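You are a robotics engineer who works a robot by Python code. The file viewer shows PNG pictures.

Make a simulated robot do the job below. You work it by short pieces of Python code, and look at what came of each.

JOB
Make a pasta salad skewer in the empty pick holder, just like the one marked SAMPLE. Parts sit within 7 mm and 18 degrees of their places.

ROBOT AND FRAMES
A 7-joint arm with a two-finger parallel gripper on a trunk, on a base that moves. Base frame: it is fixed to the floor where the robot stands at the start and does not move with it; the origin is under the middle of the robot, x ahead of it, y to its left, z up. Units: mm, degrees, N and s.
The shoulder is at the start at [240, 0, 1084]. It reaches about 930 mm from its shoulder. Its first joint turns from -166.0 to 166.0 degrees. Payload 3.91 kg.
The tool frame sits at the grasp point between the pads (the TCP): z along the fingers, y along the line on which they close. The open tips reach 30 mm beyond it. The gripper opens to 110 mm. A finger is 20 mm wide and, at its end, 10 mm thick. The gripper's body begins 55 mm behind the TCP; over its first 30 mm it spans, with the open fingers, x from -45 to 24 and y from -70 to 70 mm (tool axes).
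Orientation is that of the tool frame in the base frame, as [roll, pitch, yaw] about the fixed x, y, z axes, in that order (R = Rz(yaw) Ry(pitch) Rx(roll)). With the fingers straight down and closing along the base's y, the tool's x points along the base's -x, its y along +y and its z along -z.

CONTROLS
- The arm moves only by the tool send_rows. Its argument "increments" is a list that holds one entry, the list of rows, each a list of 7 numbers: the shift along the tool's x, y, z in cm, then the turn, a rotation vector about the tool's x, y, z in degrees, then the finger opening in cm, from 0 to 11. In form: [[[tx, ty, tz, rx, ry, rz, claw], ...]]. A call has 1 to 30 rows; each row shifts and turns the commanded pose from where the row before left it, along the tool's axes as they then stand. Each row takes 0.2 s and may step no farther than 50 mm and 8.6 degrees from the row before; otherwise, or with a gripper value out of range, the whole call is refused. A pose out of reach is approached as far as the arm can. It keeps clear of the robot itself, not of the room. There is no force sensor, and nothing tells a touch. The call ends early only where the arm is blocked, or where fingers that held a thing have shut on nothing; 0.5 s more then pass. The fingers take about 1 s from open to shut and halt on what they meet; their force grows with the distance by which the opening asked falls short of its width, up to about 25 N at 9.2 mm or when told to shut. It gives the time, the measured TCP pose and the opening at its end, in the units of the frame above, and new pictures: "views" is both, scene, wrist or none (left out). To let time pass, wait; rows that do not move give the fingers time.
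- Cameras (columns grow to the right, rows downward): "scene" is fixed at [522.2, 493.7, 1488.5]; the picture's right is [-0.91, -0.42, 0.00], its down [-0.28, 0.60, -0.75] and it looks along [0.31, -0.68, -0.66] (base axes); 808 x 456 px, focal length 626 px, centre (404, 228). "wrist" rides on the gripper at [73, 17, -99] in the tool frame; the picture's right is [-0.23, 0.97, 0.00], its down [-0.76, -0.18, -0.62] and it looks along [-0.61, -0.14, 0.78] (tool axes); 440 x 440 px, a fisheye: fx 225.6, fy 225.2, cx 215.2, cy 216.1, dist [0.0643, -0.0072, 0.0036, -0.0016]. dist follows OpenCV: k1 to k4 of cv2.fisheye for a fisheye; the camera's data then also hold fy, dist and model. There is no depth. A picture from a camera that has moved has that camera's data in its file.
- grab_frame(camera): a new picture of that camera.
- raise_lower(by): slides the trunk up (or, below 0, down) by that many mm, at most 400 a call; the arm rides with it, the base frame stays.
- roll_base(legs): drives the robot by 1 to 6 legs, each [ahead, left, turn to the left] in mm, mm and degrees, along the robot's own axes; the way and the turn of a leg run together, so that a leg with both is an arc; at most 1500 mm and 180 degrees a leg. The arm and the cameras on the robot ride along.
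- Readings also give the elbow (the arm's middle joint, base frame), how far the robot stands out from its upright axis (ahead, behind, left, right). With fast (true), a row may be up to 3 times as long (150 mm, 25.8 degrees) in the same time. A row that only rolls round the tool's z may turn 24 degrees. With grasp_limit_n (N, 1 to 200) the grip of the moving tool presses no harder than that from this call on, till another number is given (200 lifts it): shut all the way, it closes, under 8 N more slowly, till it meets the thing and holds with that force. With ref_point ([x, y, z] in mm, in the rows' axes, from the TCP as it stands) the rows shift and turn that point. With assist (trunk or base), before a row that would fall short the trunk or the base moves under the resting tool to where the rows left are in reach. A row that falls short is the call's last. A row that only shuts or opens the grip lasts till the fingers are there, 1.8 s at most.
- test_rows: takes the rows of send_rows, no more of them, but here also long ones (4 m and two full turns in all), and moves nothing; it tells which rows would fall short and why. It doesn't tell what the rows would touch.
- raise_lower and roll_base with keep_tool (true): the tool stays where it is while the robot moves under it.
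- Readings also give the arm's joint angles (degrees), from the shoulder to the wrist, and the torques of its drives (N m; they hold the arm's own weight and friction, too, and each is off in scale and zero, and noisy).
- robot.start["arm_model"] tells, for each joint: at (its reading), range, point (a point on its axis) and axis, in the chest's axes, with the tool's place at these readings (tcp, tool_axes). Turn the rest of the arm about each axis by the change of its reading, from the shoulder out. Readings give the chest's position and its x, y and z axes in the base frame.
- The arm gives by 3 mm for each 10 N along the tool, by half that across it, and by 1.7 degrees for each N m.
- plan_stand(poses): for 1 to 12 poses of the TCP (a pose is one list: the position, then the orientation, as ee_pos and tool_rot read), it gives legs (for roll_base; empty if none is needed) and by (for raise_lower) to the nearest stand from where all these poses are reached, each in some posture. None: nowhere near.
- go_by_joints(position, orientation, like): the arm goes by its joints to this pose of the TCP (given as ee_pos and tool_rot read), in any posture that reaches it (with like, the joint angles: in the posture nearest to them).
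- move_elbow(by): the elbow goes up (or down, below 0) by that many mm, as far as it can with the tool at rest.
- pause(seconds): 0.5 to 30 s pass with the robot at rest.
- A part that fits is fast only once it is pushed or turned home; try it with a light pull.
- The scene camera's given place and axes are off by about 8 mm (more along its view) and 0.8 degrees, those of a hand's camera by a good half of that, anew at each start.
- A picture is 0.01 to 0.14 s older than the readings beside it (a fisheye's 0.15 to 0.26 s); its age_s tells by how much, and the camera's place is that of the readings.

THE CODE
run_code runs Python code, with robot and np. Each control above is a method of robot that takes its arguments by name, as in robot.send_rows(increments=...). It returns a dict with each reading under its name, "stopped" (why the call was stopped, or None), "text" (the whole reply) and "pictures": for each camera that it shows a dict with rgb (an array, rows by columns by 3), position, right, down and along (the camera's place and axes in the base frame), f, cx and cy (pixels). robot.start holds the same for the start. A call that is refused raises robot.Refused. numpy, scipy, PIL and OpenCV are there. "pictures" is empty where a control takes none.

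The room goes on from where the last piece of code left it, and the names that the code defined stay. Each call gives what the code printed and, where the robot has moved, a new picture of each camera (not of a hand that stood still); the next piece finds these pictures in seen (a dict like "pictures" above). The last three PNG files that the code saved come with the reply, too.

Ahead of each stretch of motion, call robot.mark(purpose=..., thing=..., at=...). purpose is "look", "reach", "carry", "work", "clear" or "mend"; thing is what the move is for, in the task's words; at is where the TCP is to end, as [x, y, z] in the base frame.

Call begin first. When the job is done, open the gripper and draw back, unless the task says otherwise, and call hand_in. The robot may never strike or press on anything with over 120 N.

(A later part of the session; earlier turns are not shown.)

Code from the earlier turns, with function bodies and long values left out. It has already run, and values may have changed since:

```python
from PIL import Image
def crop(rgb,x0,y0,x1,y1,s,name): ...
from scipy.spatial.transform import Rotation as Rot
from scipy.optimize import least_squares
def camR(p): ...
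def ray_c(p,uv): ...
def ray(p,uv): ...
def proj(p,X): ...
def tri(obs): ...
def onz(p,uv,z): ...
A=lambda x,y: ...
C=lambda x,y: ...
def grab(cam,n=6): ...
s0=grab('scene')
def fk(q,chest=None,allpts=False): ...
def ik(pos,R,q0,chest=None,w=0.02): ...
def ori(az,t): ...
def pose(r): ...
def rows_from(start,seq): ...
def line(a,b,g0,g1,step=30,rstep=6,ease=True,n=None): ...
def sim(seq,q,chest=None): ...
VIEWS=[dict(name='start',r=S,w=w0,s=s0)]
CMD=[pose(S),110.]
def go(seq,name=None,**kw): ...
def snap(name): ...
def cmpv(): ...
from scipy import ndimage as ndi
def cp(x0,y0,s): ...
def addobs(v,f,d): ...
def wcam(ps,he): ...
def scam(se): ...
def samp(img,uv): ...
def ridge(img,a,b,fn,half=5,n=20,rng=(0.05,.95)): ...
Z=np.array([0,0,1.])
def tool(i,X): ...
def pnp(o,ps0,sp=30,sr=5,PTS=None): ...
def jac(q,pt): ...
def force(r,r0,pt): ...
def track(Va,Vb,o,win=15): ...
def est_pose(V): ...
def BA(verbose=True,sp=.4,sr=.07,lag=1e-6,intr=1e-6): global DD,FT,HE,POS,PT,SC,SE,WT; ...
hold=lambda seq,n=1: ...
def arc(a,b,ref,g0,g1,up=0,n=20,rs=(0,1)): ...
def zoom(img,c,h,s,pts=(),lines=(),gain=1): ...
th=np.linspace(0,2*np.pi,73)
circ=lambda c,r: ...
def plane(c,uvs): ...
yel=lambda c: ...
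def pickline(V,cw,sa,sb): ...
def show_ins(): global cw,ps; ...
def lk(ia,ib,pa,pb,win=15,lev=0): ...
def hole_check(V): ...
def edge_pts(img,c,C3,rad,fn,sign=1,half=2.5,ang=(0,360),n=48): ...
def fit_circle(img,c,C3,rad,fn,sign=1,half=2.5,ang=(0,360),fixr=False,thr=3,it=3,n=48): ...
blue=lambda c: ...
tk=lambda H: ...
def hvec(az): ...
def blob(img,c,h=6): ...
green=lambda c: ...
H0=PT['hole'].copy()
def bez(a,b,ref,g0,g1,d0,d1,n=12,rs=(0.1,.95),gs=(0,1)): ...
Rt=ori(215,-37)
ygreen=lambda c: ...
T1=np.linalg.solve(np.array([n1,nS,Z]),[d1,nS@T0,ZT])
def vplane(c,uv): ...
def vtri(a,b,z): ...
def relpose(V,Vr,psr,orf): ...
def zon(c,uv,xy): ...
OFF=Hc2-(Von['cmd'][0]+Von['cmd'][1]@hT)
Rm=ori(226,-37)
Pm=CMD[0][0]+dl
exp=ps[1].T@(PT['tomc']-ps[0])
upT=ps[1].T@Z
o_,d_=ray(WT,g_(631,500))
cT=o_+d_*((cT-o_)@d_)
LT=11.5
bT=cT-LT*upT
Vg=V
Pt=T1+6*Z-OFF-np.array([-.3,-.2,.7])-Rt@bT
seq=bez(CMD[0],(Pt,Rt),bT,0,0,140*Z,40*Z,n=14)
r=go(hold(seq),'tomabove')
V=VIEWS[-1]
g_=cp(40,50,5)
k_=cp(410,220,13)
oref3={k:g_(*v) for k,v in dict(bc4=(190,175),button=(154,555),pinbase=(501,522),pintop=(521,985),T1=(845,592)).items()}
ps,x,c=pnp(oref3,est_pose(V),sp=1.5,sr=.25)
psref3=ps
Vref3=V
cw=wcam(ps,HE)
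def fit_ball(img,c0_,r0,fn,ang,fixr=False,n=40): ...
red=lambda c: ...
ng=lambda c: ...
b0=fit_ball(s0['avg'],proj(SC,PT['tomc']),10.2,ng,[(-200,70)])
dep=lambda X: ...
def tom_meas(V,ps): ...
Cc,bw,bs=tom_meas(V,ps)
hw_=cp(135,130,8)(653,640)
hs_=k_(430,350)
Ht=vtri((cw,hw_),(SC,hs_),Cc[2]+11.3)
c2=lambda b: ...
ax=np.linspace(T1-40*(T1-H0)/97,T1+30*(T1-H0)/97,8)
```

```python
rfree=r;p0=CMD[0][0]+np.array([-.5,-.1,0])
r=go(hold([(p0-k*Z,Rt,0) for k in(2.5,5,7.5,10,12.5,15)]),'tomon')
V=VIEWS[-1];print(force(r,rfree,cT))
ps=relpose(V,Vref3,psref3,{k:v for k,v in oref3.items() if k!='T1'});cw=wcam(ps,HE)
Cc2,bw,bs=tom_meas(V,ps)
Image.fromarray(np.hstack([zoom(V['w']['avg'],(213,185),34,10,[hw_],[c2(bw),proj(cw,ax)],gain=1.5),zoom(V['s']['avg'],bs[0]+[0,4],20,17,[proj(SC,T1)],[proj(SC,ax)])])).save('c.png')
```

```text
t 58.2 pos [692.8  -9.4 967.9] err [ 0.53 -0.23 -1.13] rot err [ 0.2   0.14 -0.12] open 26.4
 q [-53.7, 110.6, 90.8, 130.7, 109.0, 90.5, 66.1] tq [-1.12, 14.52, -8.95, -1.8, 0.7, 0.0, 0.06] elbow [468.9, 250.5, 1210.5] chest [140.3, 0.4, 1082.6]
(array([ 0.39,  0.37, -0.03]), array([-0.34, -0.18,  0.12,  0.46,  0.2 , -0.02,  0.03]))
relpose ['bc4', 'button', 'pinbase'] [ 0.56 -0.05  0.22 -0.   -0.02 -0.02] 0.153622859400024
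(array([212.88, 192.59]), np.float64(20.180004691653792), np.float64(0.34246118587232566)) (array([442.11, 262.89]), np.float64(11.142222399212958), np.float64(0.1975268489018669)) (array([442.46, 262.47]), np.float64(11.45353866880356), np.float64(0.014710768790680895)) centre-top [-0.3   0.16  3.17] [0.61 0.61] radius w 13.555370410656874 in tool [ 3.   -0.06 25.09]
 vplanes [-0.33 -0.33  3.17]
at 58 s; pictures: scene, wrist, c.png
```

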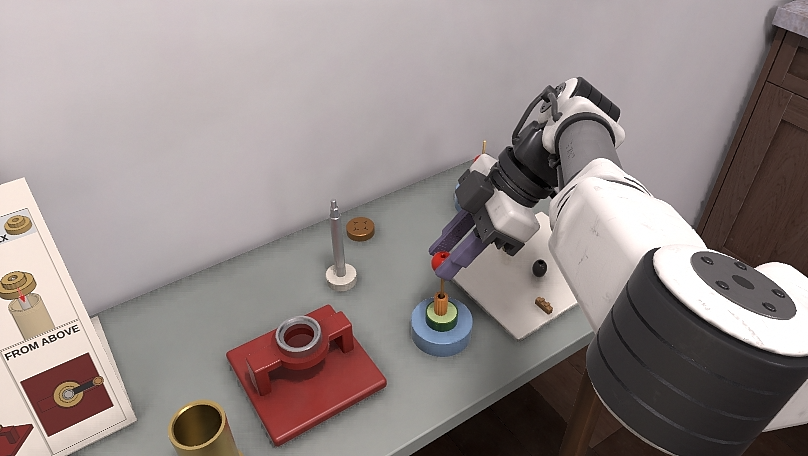

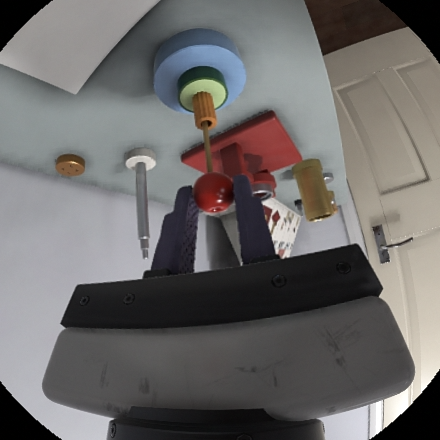

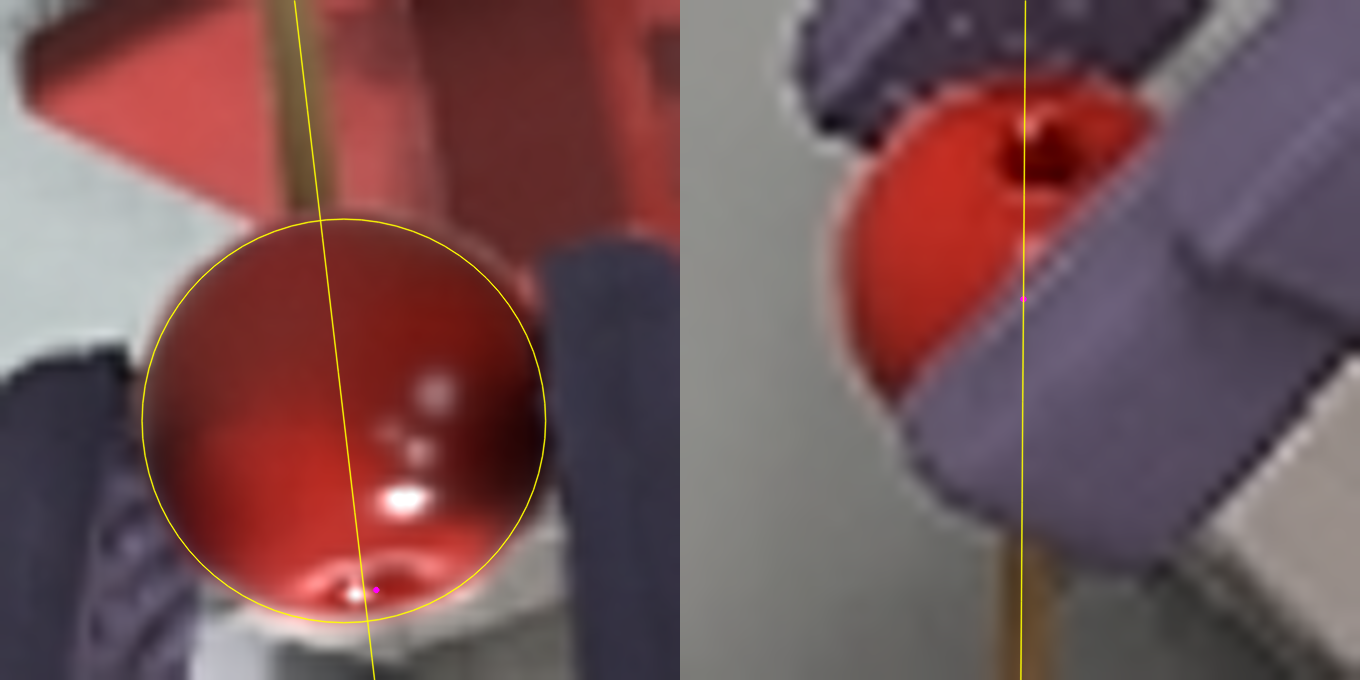

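```python
dl=np.array([H0[0]+1.9,H0[1]-1.1,902.4])-Cc2;print(dl)
p1=CMD[0][0]+dl
robot.mark(purpose='carry',thing='tomato',at=[float(x) for x in p1])
r=go(hold(line(CMD[0],(p1,Rt),0,0,n=7)),'tomdown')
V=VIEWS[-1];print(force(r,rfree,cT))
crop(V['w']['rgb'],130,70,300,270,5,'a.png')
crop(V['s']['rgb'],390,230,520,365,8,'b.png')
```

```text
[ -1.3    1.07 -45.35]
t 59.9 pos [691.3  -7.8 924.8] err [0.33 0.31 1.12] rot err [ 0.19  0.01 -0.08] open 26.5
 q [-52.0, 107.0, 97.2, 131.6, 115.6, 89.7, 62.7] tq [-0.66, 13.33, -7.32, -0.32, 0.07, -0.22, 0.02] elbow [479.3, 251.1, 1180.9] chest [139.9, 1.1, 1083.7]
(array([2.77, 1.22, 2.78]), array([-0.28, -0.16,  0.64,  0.75,  0.37,  0.02, -0.01]))
at 60 s; pictures: scene, wrist, a.png, b.png
```

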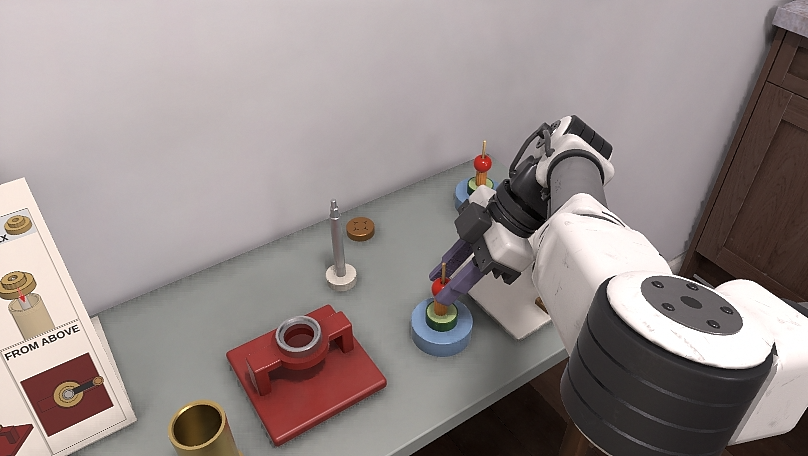

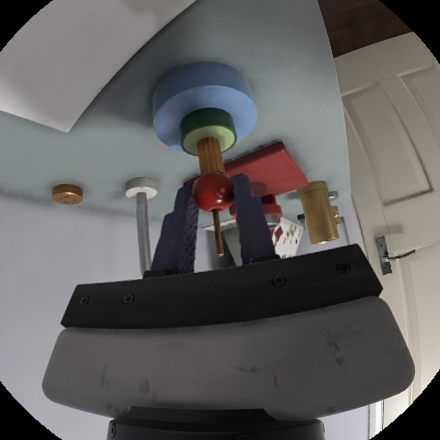

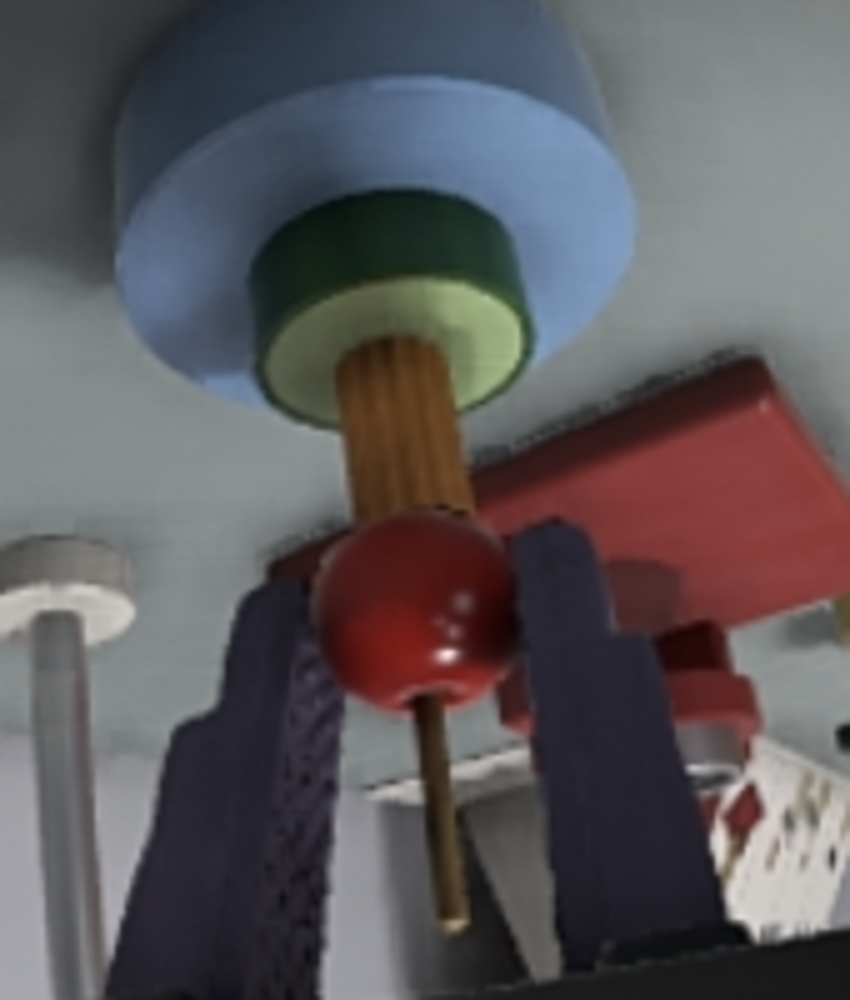

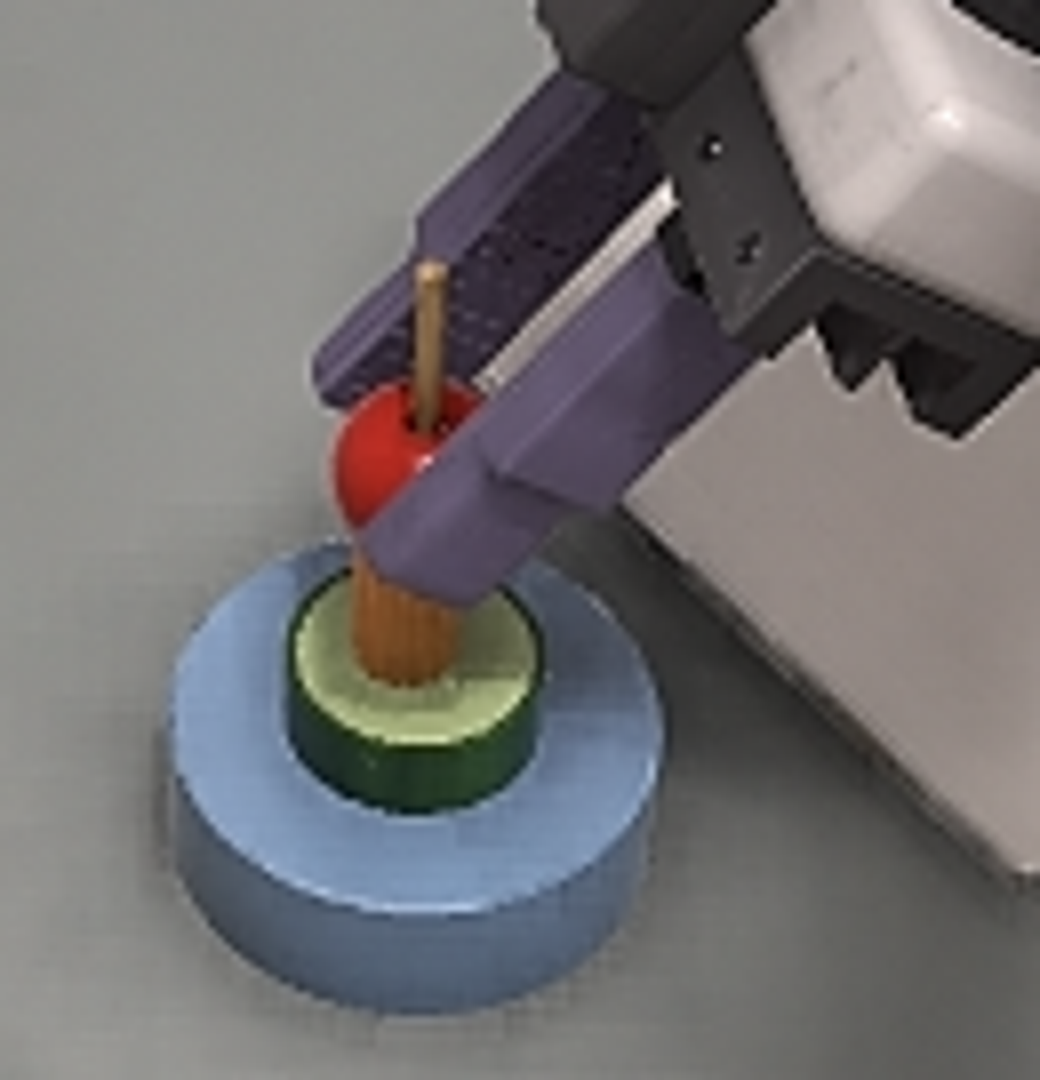

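```python
pe=p1+75*hvec(225)+85*Z
seq=bez(CMD[0],(pe,Rt),cT,50,80,30*hvec(215)+25*Z,-25*hvec(230)-28*Z,n=7)
robot.mark(purpose='clear',thing='tomato',at=[float(x) for x in pe])
r=go([(p1,Rt,50)])
r=go(hold(seq),'end')
V=VIEWS[-1]
crop(V['s']['rgb'],400,125,640,365,5,'a.png')
crop(V['w']['rgb'],120,30,330,250,5,'b.png')
```

```text
t 60.7 pos [691.9  -7.3 922.8] err [ 0.93  0.81 -0.88] rot err [ 0.08  0.3  -0.22] open 49.7
 q [-52.2, 106.8, 97.3, 131.5, 115.5, 89.4, 63.0] tq [-1.09, 15.14, -9.1, -1.28, 0.56, 0.02, 0.13] elbow [477.7, 252.2, 1183.9] chest [140.1, 1.1, 1083.5]
t 62.9 pos [ 639.6  -59.1 1008. ] err [ 1.66  2.04 -0.68] rot err [0.01 0.13 0.06] open 80.9
 q [-48.3, 113.2, 82.3, 135.6, 99.4, 98.9, 57.6] tq [-1.48, 13.19, -8.33, -2.74, 0.67, 0.08, 0.12] elbow [483.4, 223.1, 1230.6] chest [140.2, 1.1, 1083.4]
at 63 s; pictures: scene, wrist, a.png, b.png
```

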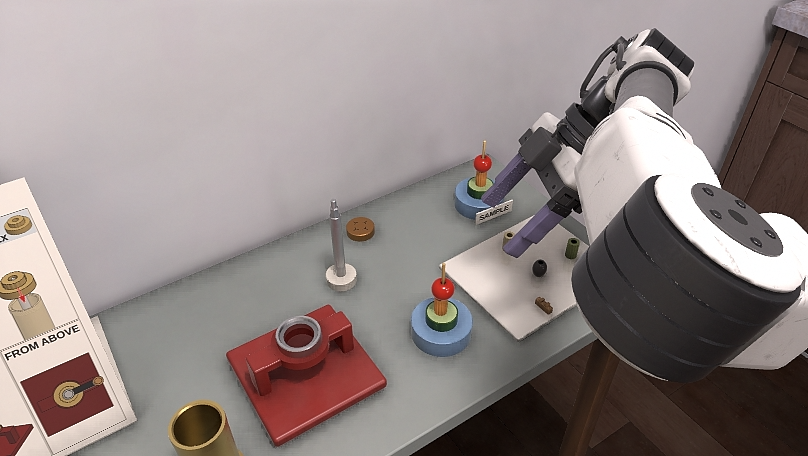

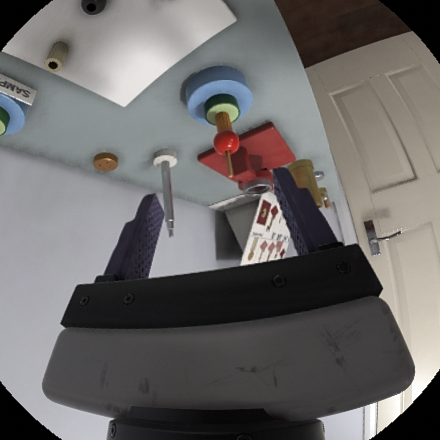

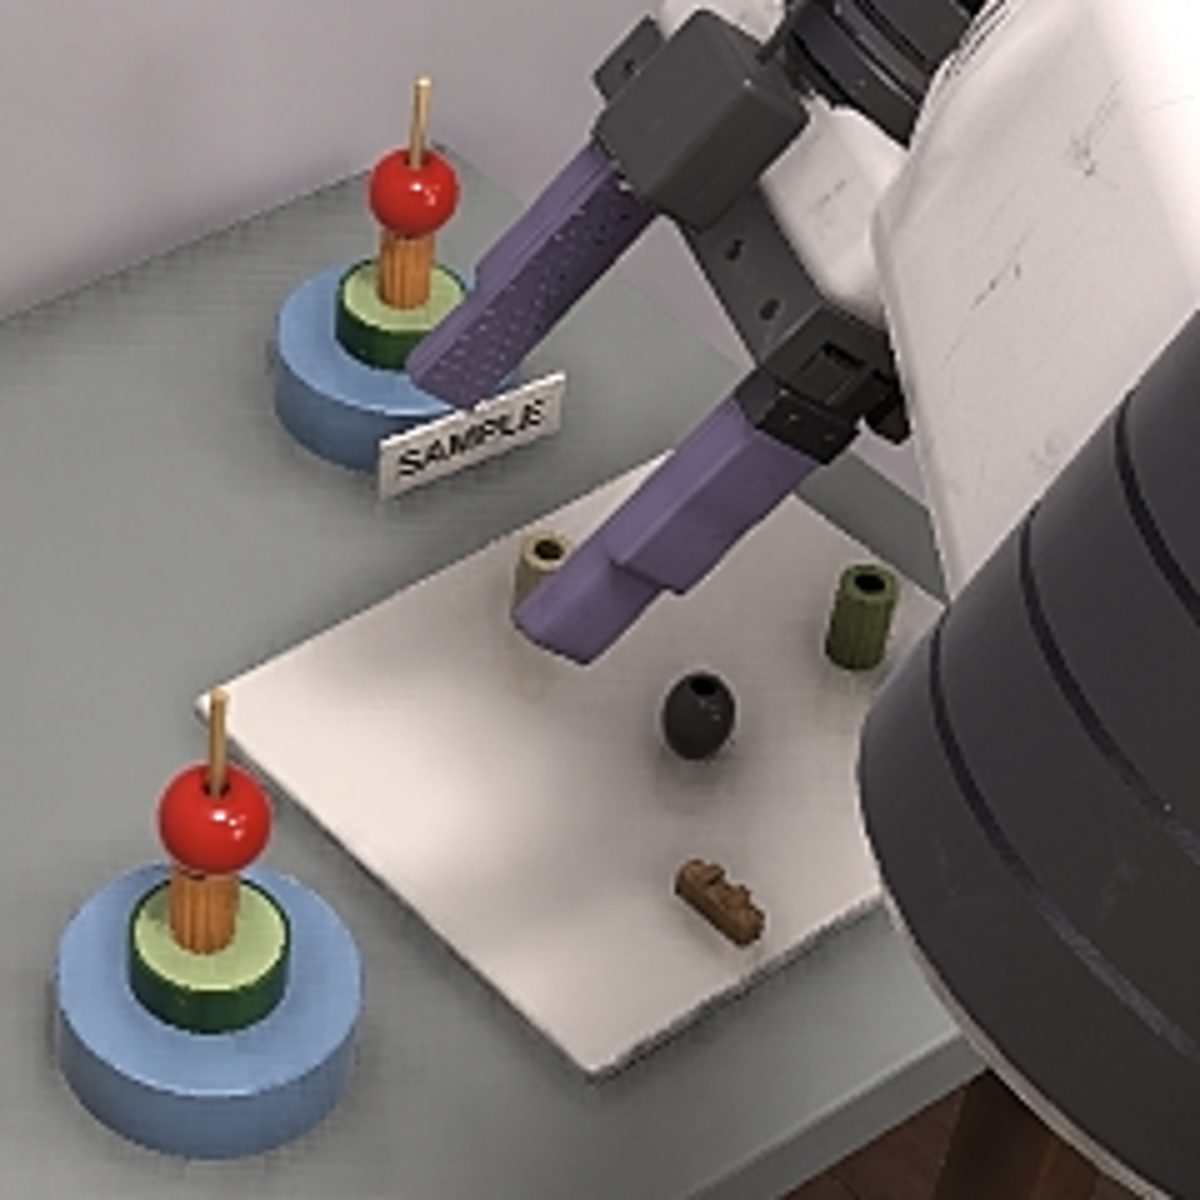

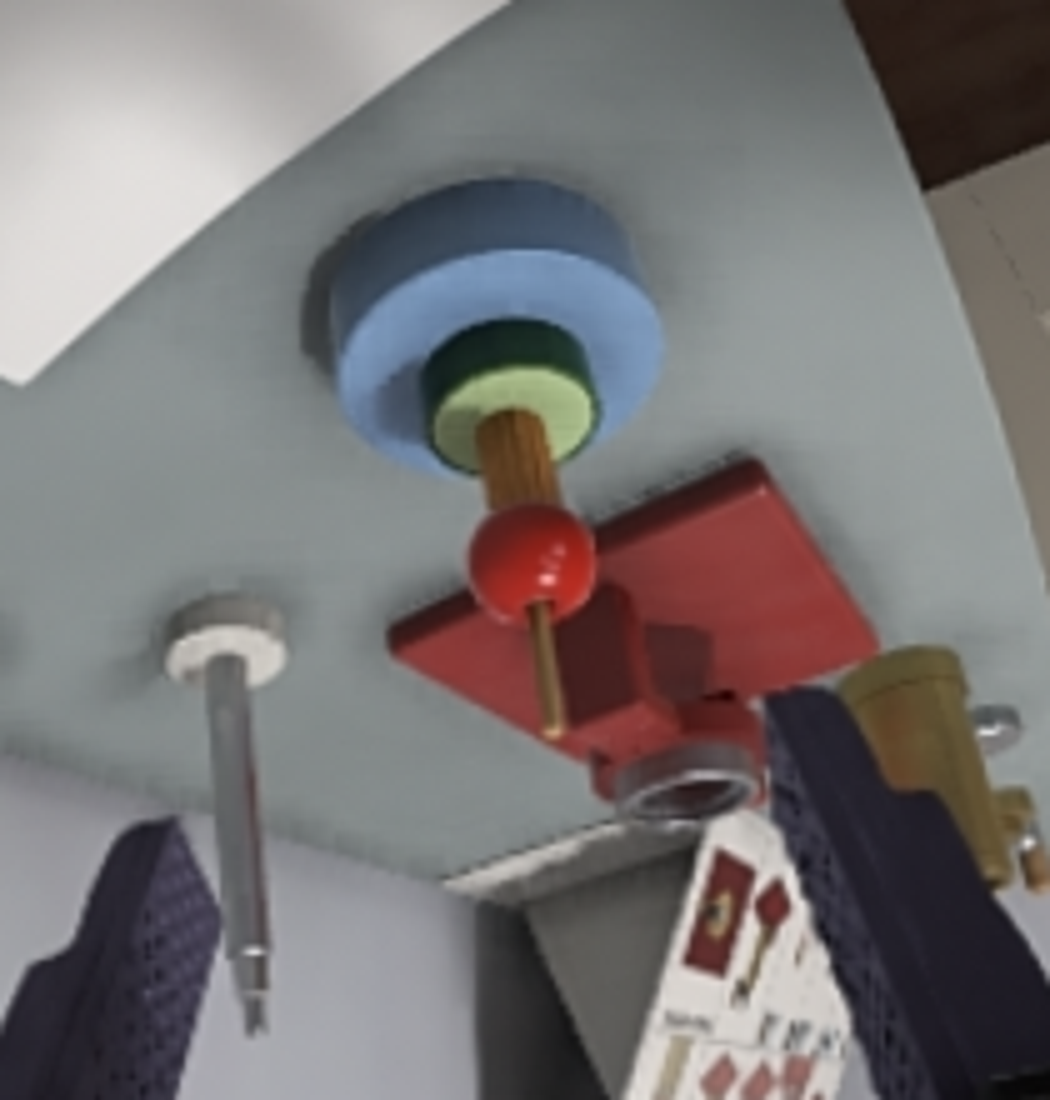

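```python
g_=cp(120,30,5)
o={k:g_(*v) for k,v in dict(bc4=(24,388),pinbase=(227,661),pintop=(257,1031)).items()}
ps,x,c=pnp(o,est_pose(V),sp=1.2,sr=.2);cw=wcam(ps,HE);print(x,c)
for k,a,b in[('cucumber top',(210,935),(514,420)),('tomato',(215,819),(532,565)),('pick top',(219,694),(555,733))]:
    X,e=tri([(SC,A(*a)),(cw,g_(*b))]);print(k,X-H0,e)
print('pasta axis',vtri((SC,A(205,910)),(cw,g_(519,470)),H0[2]+28)-H0)
Hs0=np.array([743.6,-272,H0[2]]);print('sample',PT['stom']-Hs0,PT['stip']-Hs0,zon(SC,A(403,295),Hs0)-Hs0)
```

```text
[-0.4  -0.76  0.37  0.1  -0.01 -0.18] 2.3285529920974226
cucumber top [-0.13  0.54 14.43] [0.22 0.22]
tomato [ 0.93 -1.7  56.05] [0.1 0.1]
pick top [ 1.91 -3.67 97.53] [0.18 0.18]
pasta axis [ 1.71  0.42 28.  ]
sample [ 0.03 -0.53 55.35] [-0.23  0.25 98.03] [ 0.36  0.11 15.4 ]
at 63 s; pictures: none, as the robot has not moved
```

Request:
hand_in()

```text
Handed in.
```

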